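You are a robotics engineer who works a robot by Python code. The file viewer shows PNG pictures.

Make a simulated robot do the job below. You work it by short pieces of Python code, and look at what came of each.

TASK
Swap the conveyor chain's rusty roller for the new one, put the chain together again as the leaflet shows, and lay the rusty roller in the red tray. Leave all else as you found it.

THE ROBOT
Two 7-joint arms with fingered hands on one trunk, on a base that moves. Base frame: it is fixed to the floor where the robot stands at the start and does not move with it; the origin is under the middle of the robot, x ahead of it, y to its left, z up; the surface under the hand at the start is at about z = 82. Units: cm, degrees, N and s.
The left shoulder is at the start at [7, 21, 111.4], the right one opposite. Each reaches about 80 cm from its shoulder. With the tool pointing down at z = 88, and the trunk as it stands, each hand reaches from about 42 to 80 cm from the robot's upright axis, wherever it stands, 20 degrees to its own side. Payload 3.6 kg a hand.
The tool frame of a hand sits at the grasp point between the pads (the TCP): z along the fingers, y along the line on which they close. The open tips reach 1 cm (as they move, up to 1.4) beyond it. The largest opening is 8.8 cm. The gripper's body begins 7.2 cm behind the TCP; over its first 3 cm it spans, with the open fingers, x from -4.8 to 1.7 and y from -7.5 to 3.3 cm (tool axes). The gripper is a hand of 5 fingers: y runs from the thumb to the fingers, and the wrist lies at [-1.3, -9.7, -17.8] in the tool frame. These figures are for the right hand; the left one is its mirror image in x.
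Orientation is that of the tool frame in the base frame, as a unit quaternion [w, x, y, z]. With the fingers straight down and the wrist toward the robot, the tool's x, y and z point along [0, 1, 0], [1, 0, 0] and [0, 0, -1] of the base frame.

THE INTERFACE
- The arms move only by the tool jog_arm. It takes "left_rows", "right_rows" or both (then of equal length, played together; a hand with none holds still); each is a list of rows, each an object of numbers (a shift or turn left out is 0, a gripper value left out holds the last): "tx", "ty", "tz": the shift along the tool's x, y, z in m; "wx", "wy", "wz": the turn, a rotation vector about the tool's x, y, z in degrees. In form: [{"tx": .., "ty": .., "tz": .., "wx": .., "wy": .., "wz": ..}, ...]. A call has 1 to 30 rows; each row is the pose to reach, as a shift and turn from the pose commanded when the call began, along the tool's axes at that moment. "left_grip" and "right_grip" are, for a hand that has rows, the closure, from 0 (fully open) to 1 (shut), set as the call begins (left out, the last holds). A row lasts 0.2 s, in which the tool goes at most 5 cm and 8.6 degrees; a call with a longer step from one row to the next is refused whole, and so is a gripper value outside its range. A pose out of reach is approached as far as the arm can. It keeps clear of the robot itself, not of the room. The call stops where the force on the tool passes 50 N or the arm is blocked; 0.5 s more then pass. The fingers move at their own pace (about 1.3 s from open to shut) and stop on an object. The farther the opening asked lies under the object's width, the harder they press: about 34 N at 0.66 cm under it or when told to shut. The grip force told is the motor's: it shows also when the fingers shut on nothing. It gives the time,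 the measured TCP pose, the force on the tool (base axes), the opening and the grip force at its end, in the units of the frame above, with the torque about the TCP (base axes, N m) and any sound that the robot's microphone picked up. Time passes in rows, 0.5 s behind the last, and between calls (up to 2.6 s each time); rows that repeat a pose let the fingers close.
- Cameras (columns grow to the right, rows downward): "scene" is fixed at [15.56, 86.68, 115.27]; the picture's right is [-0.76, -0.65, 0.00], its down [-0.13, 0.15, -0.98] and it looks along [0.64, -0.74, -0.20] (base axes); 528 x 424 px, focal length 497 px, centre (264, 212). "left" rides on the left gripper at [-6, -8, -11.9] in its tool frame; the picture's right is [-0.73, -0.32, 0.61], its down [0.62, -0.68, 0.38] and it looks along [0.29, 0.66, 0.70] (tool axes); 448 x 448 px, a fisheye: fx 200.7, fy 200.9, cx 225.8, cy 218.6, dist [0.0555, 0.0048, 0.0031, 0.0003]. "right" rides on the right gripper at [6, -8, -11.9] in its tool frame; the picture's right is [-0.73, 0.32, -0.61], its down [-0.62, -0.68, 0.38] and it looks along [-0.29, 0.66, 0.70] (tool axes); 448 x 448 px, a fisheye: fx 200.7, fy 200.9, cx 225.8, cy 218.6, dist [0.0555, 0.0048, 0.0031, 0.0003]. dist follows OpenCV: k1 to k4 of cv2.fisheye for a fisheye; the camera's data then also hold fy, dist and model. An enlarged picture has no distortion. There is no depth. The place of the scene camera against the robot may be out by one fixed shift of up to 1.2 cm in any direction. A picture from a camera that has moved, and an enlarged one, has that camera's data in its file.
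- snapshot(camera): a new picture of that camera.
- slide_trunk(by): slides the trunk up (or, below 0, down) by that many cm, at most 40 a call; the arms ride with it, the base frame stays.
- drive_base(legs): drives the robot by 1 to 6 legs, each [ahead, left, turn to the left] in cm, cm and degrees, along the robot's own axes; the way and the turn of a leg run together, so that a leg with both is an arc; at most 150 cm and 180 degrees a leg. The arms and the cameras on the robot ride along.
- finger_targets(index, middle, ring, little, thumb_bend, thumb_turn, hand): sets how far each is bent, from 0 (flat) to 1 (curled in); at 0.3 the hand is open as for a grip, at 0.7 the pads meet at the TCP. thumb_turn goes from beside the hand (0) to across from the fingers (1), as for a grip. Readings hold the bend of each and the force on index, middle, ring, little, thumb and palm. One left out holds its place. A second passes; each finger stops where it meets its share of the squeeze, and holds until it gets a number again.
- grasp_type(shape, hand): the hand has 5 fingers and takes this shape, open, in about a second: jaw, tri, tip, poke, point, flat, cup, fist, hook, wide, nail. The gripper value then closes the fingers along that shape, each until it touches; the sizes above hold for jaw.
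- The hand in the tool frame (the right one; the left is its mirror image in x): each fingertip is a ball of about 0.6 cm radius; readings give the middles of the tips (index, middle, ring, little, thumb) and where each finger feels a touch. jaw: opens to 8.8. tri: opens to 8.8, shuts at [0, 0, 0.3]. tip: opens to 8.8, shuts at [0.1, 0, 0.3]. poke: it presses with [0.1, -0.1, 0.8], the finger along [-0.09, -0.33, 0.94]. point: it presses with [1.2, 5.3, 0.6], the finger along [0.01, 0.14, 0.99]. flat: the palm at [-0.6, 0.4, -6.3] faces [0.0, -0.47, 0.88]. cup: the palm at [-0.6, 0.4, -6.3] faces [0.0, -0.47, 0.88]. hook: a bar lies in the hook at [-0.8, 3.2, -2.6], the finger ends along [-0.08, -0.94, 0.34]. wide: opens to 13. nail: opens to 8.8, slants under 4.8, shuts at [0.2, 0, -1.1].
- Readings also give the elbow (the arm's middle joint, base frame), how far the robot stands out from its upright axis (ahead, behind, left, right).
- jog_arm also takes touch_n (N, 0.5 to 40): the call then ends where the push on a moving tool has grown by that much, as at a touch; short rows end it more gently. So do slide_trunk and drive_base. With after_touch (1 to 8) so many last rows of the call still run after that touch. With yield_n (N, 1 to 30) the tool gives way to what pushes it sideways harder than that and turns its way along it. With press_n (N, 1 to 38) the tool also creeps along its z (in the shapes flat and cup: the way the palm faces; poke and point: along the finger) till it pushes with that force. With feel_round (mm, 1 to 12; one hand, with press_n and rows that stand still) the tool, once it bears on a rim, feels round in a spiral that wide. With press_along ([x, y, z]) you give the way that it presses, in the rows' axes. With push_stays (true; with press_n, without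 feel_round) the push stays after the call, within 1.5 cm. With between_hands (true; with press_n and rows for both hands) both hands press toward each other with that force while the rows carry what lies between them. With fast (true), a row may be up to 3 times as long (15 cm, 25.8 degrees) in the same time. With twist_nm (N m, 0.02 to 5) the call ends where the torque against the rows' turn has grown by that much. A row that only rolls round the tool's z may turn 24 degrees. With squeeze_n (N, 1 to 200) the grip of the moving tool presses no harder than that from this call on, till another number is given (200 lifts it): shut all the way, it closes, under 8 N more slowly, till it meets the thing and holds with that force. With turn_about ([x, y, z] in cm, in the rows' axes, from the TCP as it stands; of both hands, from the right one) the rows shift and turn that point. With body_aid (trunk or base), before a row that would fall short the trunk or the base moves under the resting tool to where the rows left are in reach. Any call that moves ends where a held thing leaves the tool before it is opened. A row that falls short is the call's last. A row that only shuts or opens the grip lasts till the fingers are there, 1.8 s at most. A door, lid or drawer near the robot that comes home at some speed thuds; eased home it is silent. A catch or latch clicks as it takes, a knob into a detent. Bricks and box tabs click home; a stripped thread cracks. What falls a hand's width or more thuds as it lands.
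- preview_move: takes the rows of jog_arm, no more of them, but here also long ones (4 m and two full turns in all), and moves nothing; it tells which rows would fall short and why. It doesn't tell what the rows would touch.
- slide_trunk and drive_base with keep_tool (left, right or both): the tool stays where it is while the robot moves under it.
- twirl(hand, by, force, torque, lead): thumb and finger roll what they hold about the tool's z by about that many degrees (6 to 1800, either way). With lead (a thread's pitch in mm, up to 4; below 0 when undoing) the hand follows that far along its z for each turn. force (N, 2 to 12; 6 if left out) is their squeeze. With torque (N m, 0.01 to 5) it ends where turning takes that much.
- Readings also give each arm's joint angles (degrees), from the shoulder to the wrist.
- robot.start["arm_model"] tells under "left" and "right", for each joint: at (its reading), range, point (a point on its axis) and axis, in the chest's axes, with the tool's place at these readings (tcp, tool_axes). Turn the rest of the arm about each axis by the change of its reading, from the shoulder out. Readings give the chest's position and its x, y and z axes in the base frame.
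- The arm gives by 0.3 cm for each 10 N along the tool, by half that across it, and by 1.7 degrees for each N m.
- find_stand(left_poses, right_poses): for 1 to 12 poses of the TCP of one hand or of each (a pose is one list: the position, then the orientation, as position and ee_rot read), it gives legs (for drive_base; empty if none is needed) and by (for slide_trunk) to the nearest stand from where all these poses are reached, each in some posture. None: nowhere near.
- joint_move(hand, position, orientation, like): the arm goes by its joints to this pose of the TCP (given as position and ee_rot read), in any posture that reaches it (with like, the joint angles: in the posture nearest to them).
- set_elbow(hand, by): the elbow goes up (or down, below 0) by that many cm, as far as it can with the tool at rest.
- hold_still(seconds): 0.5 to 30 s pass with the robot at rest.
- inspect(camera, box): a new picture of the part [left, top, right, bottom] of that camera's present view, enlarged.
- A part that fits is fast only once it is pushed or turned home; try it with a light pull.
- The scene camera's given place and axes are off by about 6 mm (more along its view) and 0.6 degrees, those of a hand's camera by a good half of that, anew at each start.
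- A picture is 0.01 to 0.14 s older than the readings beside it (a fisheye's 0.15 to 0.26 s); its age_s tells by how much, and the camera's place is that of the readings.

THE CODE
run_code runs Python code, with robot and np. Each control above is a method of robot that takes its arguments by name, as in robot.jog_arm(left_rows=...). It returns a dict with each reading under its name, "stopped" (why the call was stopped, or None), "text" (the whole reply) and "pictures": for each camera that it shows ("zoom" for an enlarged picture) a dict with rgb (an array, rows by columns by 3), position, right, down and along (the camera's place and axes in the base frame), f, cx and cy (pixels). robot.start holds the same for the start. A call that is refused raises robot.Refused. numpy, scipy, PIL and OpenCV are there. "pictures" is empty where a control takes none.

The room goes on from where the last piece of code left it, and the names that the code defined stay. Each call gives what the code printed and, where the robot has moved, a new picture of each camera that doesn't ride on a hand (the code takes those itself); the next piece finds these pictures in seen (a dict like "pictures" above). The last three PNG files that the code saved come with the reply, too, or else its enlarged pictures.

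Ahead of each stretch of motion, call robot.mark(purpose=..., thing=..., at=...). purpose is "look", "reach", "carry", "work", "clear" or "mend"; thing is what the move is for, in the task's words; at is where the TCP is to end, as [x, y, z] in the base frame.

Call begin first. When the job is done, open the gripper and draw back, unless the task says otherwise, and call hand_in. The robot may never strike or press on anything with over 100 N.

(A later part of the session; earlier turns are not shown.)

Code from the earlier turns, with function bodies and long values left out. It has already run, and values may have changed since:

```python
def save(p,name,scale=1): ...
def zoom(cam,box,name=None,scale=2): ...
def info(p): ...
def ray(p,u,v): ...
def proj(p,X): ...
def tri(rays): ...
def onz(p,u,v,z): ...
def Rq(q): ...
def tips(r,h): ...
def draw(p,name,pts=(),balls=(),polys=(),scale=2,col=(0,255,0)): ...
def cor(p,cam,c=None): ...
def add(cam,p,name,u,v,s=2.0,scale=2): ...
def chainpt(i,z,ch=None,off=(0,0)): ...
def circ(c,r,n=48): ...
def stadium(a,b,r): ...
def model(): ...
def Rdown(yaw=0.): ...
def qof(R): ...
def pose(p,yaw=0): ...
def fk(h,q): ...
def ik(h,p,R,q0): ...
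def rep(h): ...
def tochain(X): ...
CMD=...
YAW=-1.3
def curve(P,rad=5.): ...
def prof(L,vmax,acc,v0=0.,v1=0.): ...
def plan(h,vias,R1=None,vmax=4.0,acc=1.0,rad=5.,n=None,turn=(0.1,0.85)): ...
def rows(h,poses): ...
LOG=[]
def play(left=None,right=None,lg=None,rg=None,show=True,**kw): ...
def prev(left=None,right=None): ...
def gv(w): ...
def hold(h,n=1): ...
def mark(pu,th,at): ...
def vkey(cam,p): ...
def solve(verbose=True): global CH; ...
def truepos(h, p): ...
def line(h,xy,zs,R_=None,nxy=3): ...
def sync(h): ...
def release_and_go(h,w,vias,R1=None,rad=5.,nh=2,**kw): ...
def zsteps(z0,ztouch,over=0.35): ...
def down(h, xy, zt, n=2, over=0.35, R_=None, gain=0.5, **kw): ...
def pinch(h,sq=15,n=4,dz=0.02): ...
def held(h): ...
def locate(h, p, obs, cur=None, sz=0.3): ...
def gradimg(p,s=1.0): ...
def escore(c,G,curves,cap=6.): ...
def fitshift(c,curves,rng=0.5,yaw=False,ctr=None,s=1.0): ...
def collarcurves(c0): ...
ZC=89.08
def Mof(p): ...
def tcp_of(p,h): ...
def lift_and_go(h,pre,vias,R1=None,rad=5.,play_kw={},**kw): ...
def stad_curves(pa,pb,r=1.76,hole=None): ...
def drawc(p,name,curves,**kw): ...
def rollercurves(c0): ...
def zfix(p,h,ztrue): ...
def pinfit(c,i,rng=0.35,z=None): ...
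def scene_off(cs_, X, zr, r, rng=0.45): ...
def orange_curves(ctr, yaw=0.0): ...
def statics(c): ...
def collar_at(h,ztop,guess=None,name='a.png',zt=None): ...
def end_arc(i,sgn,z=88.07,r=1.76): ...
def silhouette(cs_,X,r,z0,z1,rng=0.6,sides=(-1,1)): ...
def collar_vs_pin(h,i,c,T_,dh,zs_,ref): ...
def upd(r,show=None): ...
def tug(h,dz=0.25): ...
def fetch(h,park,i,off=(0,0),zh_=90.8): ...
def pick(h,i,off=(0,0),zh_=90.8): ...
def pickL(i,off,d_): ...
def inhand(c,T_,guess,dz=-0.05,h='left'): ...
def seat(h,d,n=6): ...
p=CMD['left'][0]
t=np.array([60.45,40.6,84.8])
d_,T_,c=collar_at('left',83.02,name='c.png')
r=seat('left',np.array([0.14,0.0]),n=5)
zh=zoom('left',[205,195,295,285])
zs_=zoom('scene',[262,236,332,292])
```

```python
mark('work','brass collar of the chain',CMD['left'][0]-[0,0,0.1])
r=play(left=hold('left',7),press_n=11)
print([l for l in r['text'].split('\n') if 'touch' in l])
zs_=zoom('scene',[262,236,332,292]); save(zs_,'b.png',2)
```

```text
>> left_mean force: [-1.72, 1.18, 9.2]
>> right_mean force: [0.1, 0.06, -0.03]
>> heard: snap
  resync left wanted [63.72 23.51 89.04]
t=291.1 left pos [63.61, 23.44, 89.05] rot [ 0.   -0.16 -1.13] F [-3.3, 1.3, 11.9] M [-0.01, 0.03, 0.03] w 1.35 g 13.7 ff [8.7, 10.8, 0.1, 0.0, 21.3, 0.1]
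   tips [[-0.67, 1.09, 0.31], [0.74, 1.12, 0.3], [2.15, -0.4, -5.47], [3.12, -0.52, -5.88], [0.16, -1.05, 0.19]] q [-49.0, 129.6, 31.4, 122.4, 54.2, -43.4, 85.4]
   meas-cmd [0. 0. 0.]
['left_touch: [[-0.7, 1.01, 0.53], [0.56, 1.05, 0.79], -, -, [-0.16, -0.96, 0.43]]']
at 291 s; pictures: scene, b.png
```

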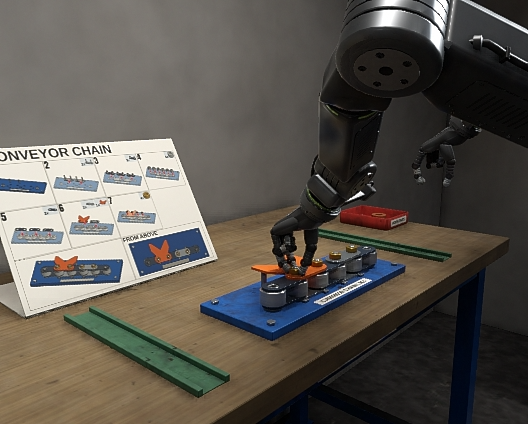

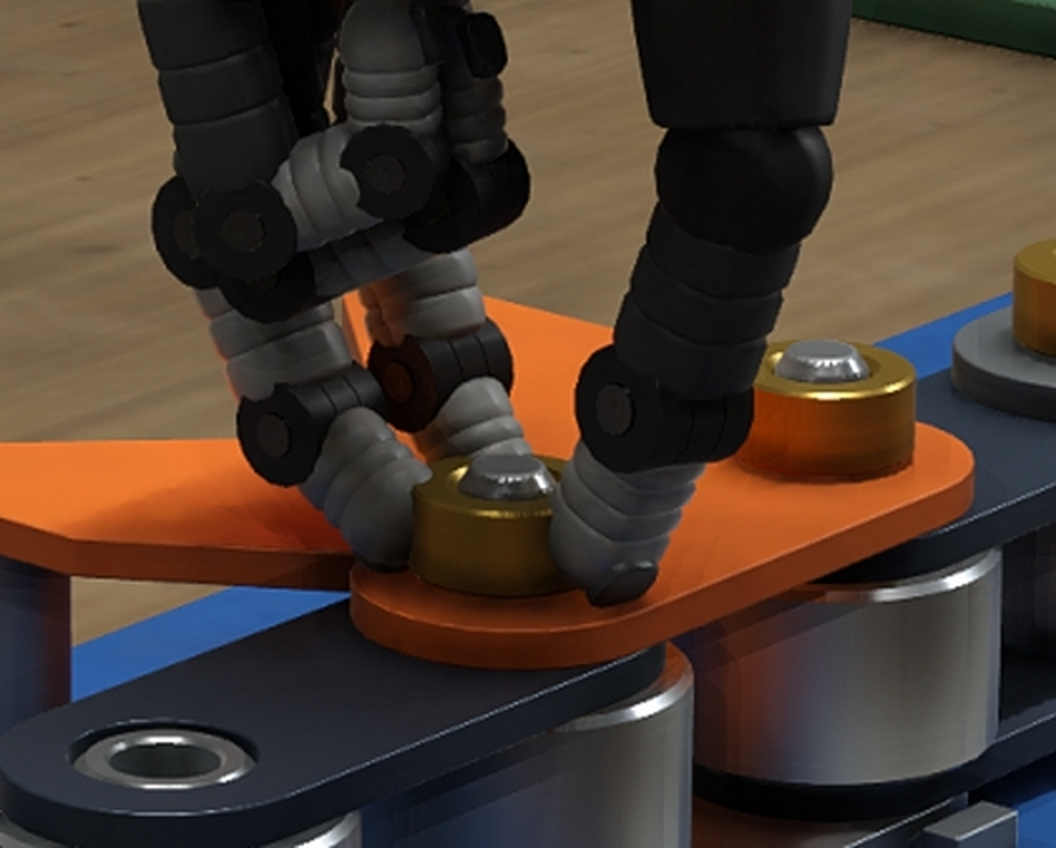

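```python
CMD['left']=[np.array([63.65,23.46,88.75]),Rdown(YAW)]
p,R_=CMD['left']
mark('clear','conveyor chain',[57,30,100.5])
pl=[(p+[0,0,0.25],R_),(p+[0,0,0.35],R_),(p+[0,0,0.45],R_)]
sv=CMD['left']; CMD['left']=[pl[-1][0],R_]; pl+=plan('left',[[p[0],p[1],97],[57,30,100.5]],Rdown(0),rad=[(4,5)]); CMD['left']=sv
r=play(left=pl,lg=gv(4.5))
f1=zoom('scene',[245,230,385,320],'a.png')
f2=zoom('left',[255,95,435,275],'b.png')
f3=zoom('scene',[330,185,430,250],'c.png')
print([ (t_.split('\n')[0],l) for t_ in LOG for l in t_.split('\n') if 'heard' in l])
```

```text
t=294.0 left pos [56.9, 29.96, 100.2] rot [0.   0.   0.32] F [-0.3, 0.6, 0.2] M [0.03, 0.03, 0.02] w 4.63 g 0.1 ff [0.1, 0.1, 0.1, 0.1, 0.0, 0.0]
   tips [[-0.64, 2.88, 0.29], [0.88, 2.81, 0.29], [2.09, -0.61, -4.66], [3.05, -0.83, -5.17], [0.01, -3.01, 0.23]] q [-8.9, 107.5, 17.7, 132.6, 78.2, -60.2, 55.6]
   meas-cmd [-0.1  -0.04 -0.3 ]
[('time: 13.7', 'heard: pop'), ('time: 29.1', 'heard: pop'), ('time: 83.3', 'heard: pop'), ('time: 98.9', 'heard: pop'), ('time: 238.4', 'heard: snap'), ('time: 258.4', 'heard: snap'), ('time: 274.3', 'heard: snap'), ('time: 291.1', 'heard: snap')]
at 294 s; pictures: scene, a.png, b.png, c.png
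```

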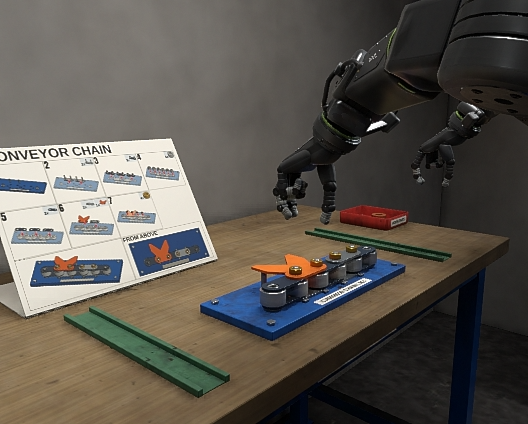

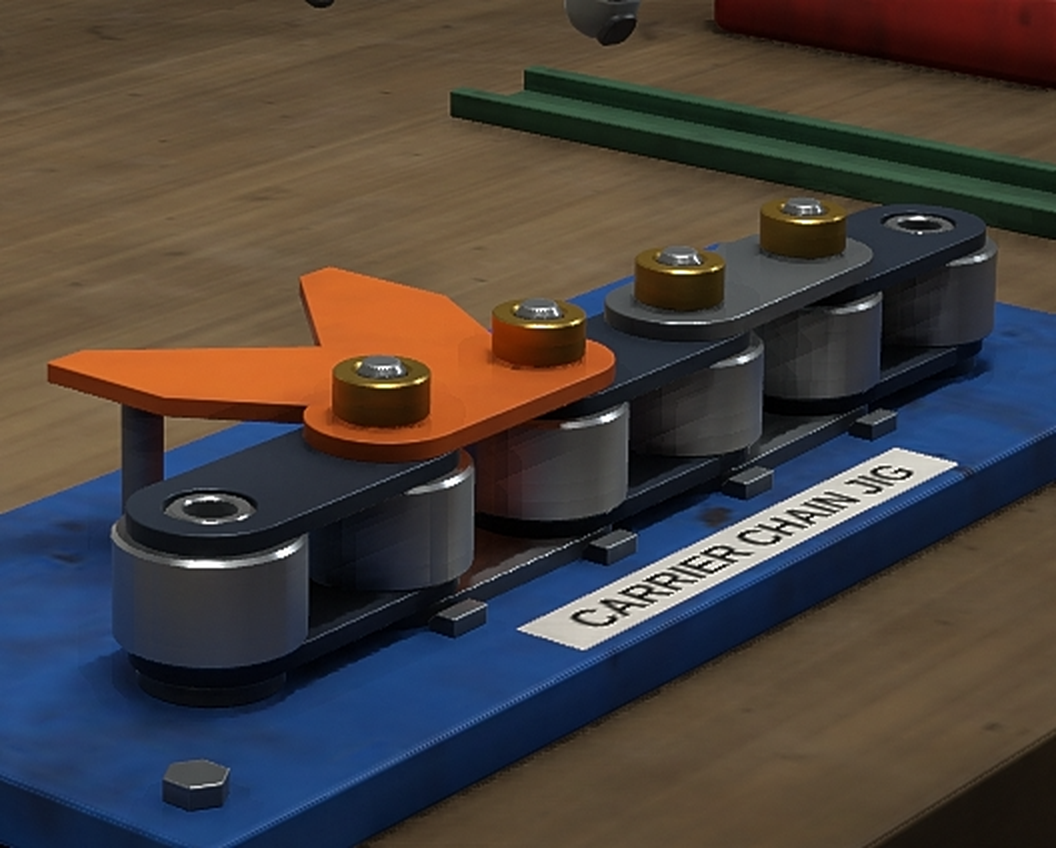

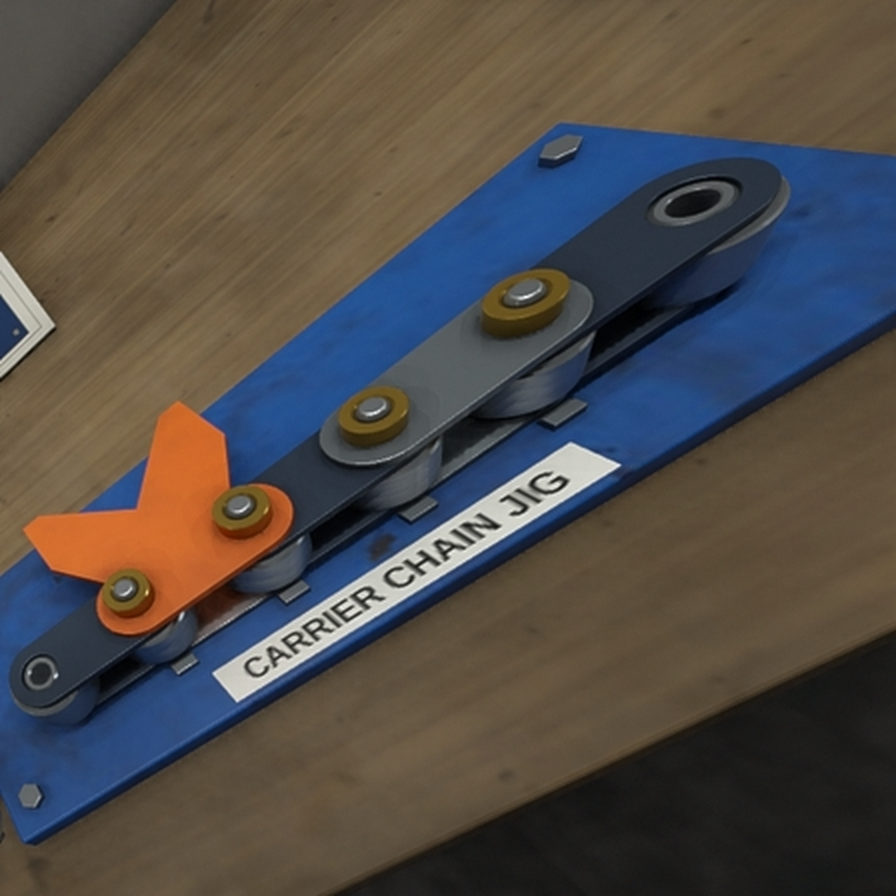

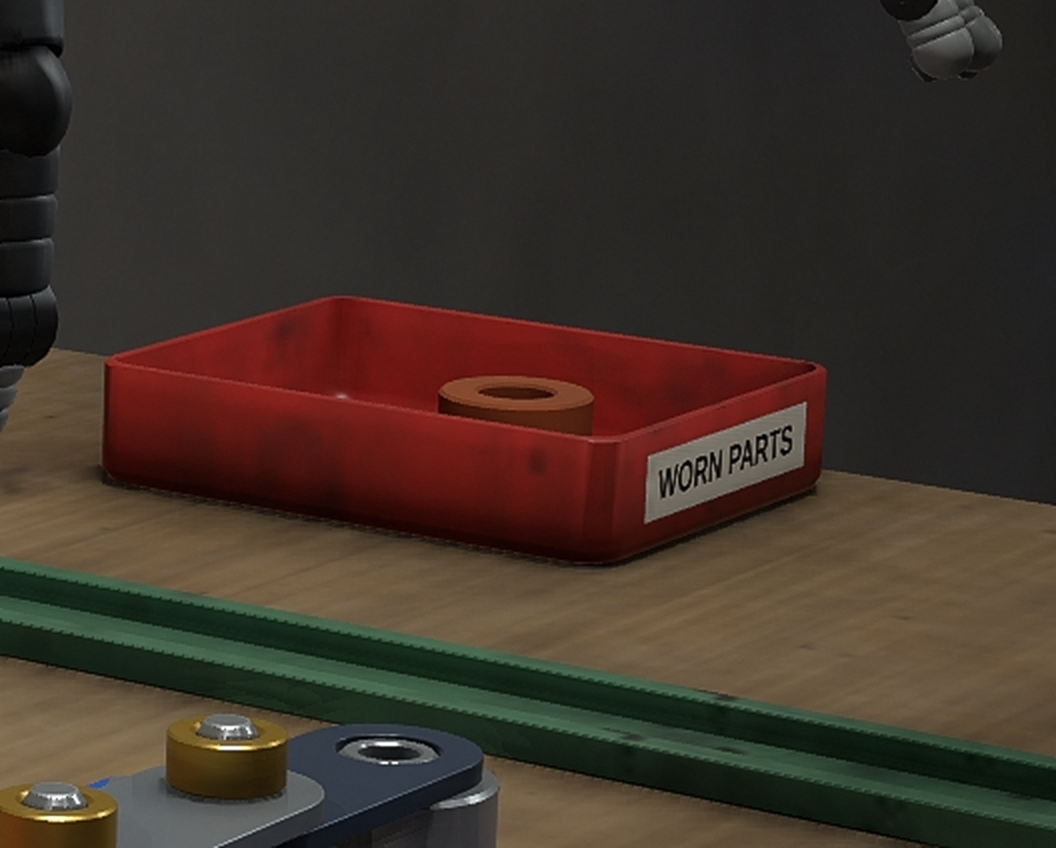

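Request:
hand_in()

```text
Handed in.
```

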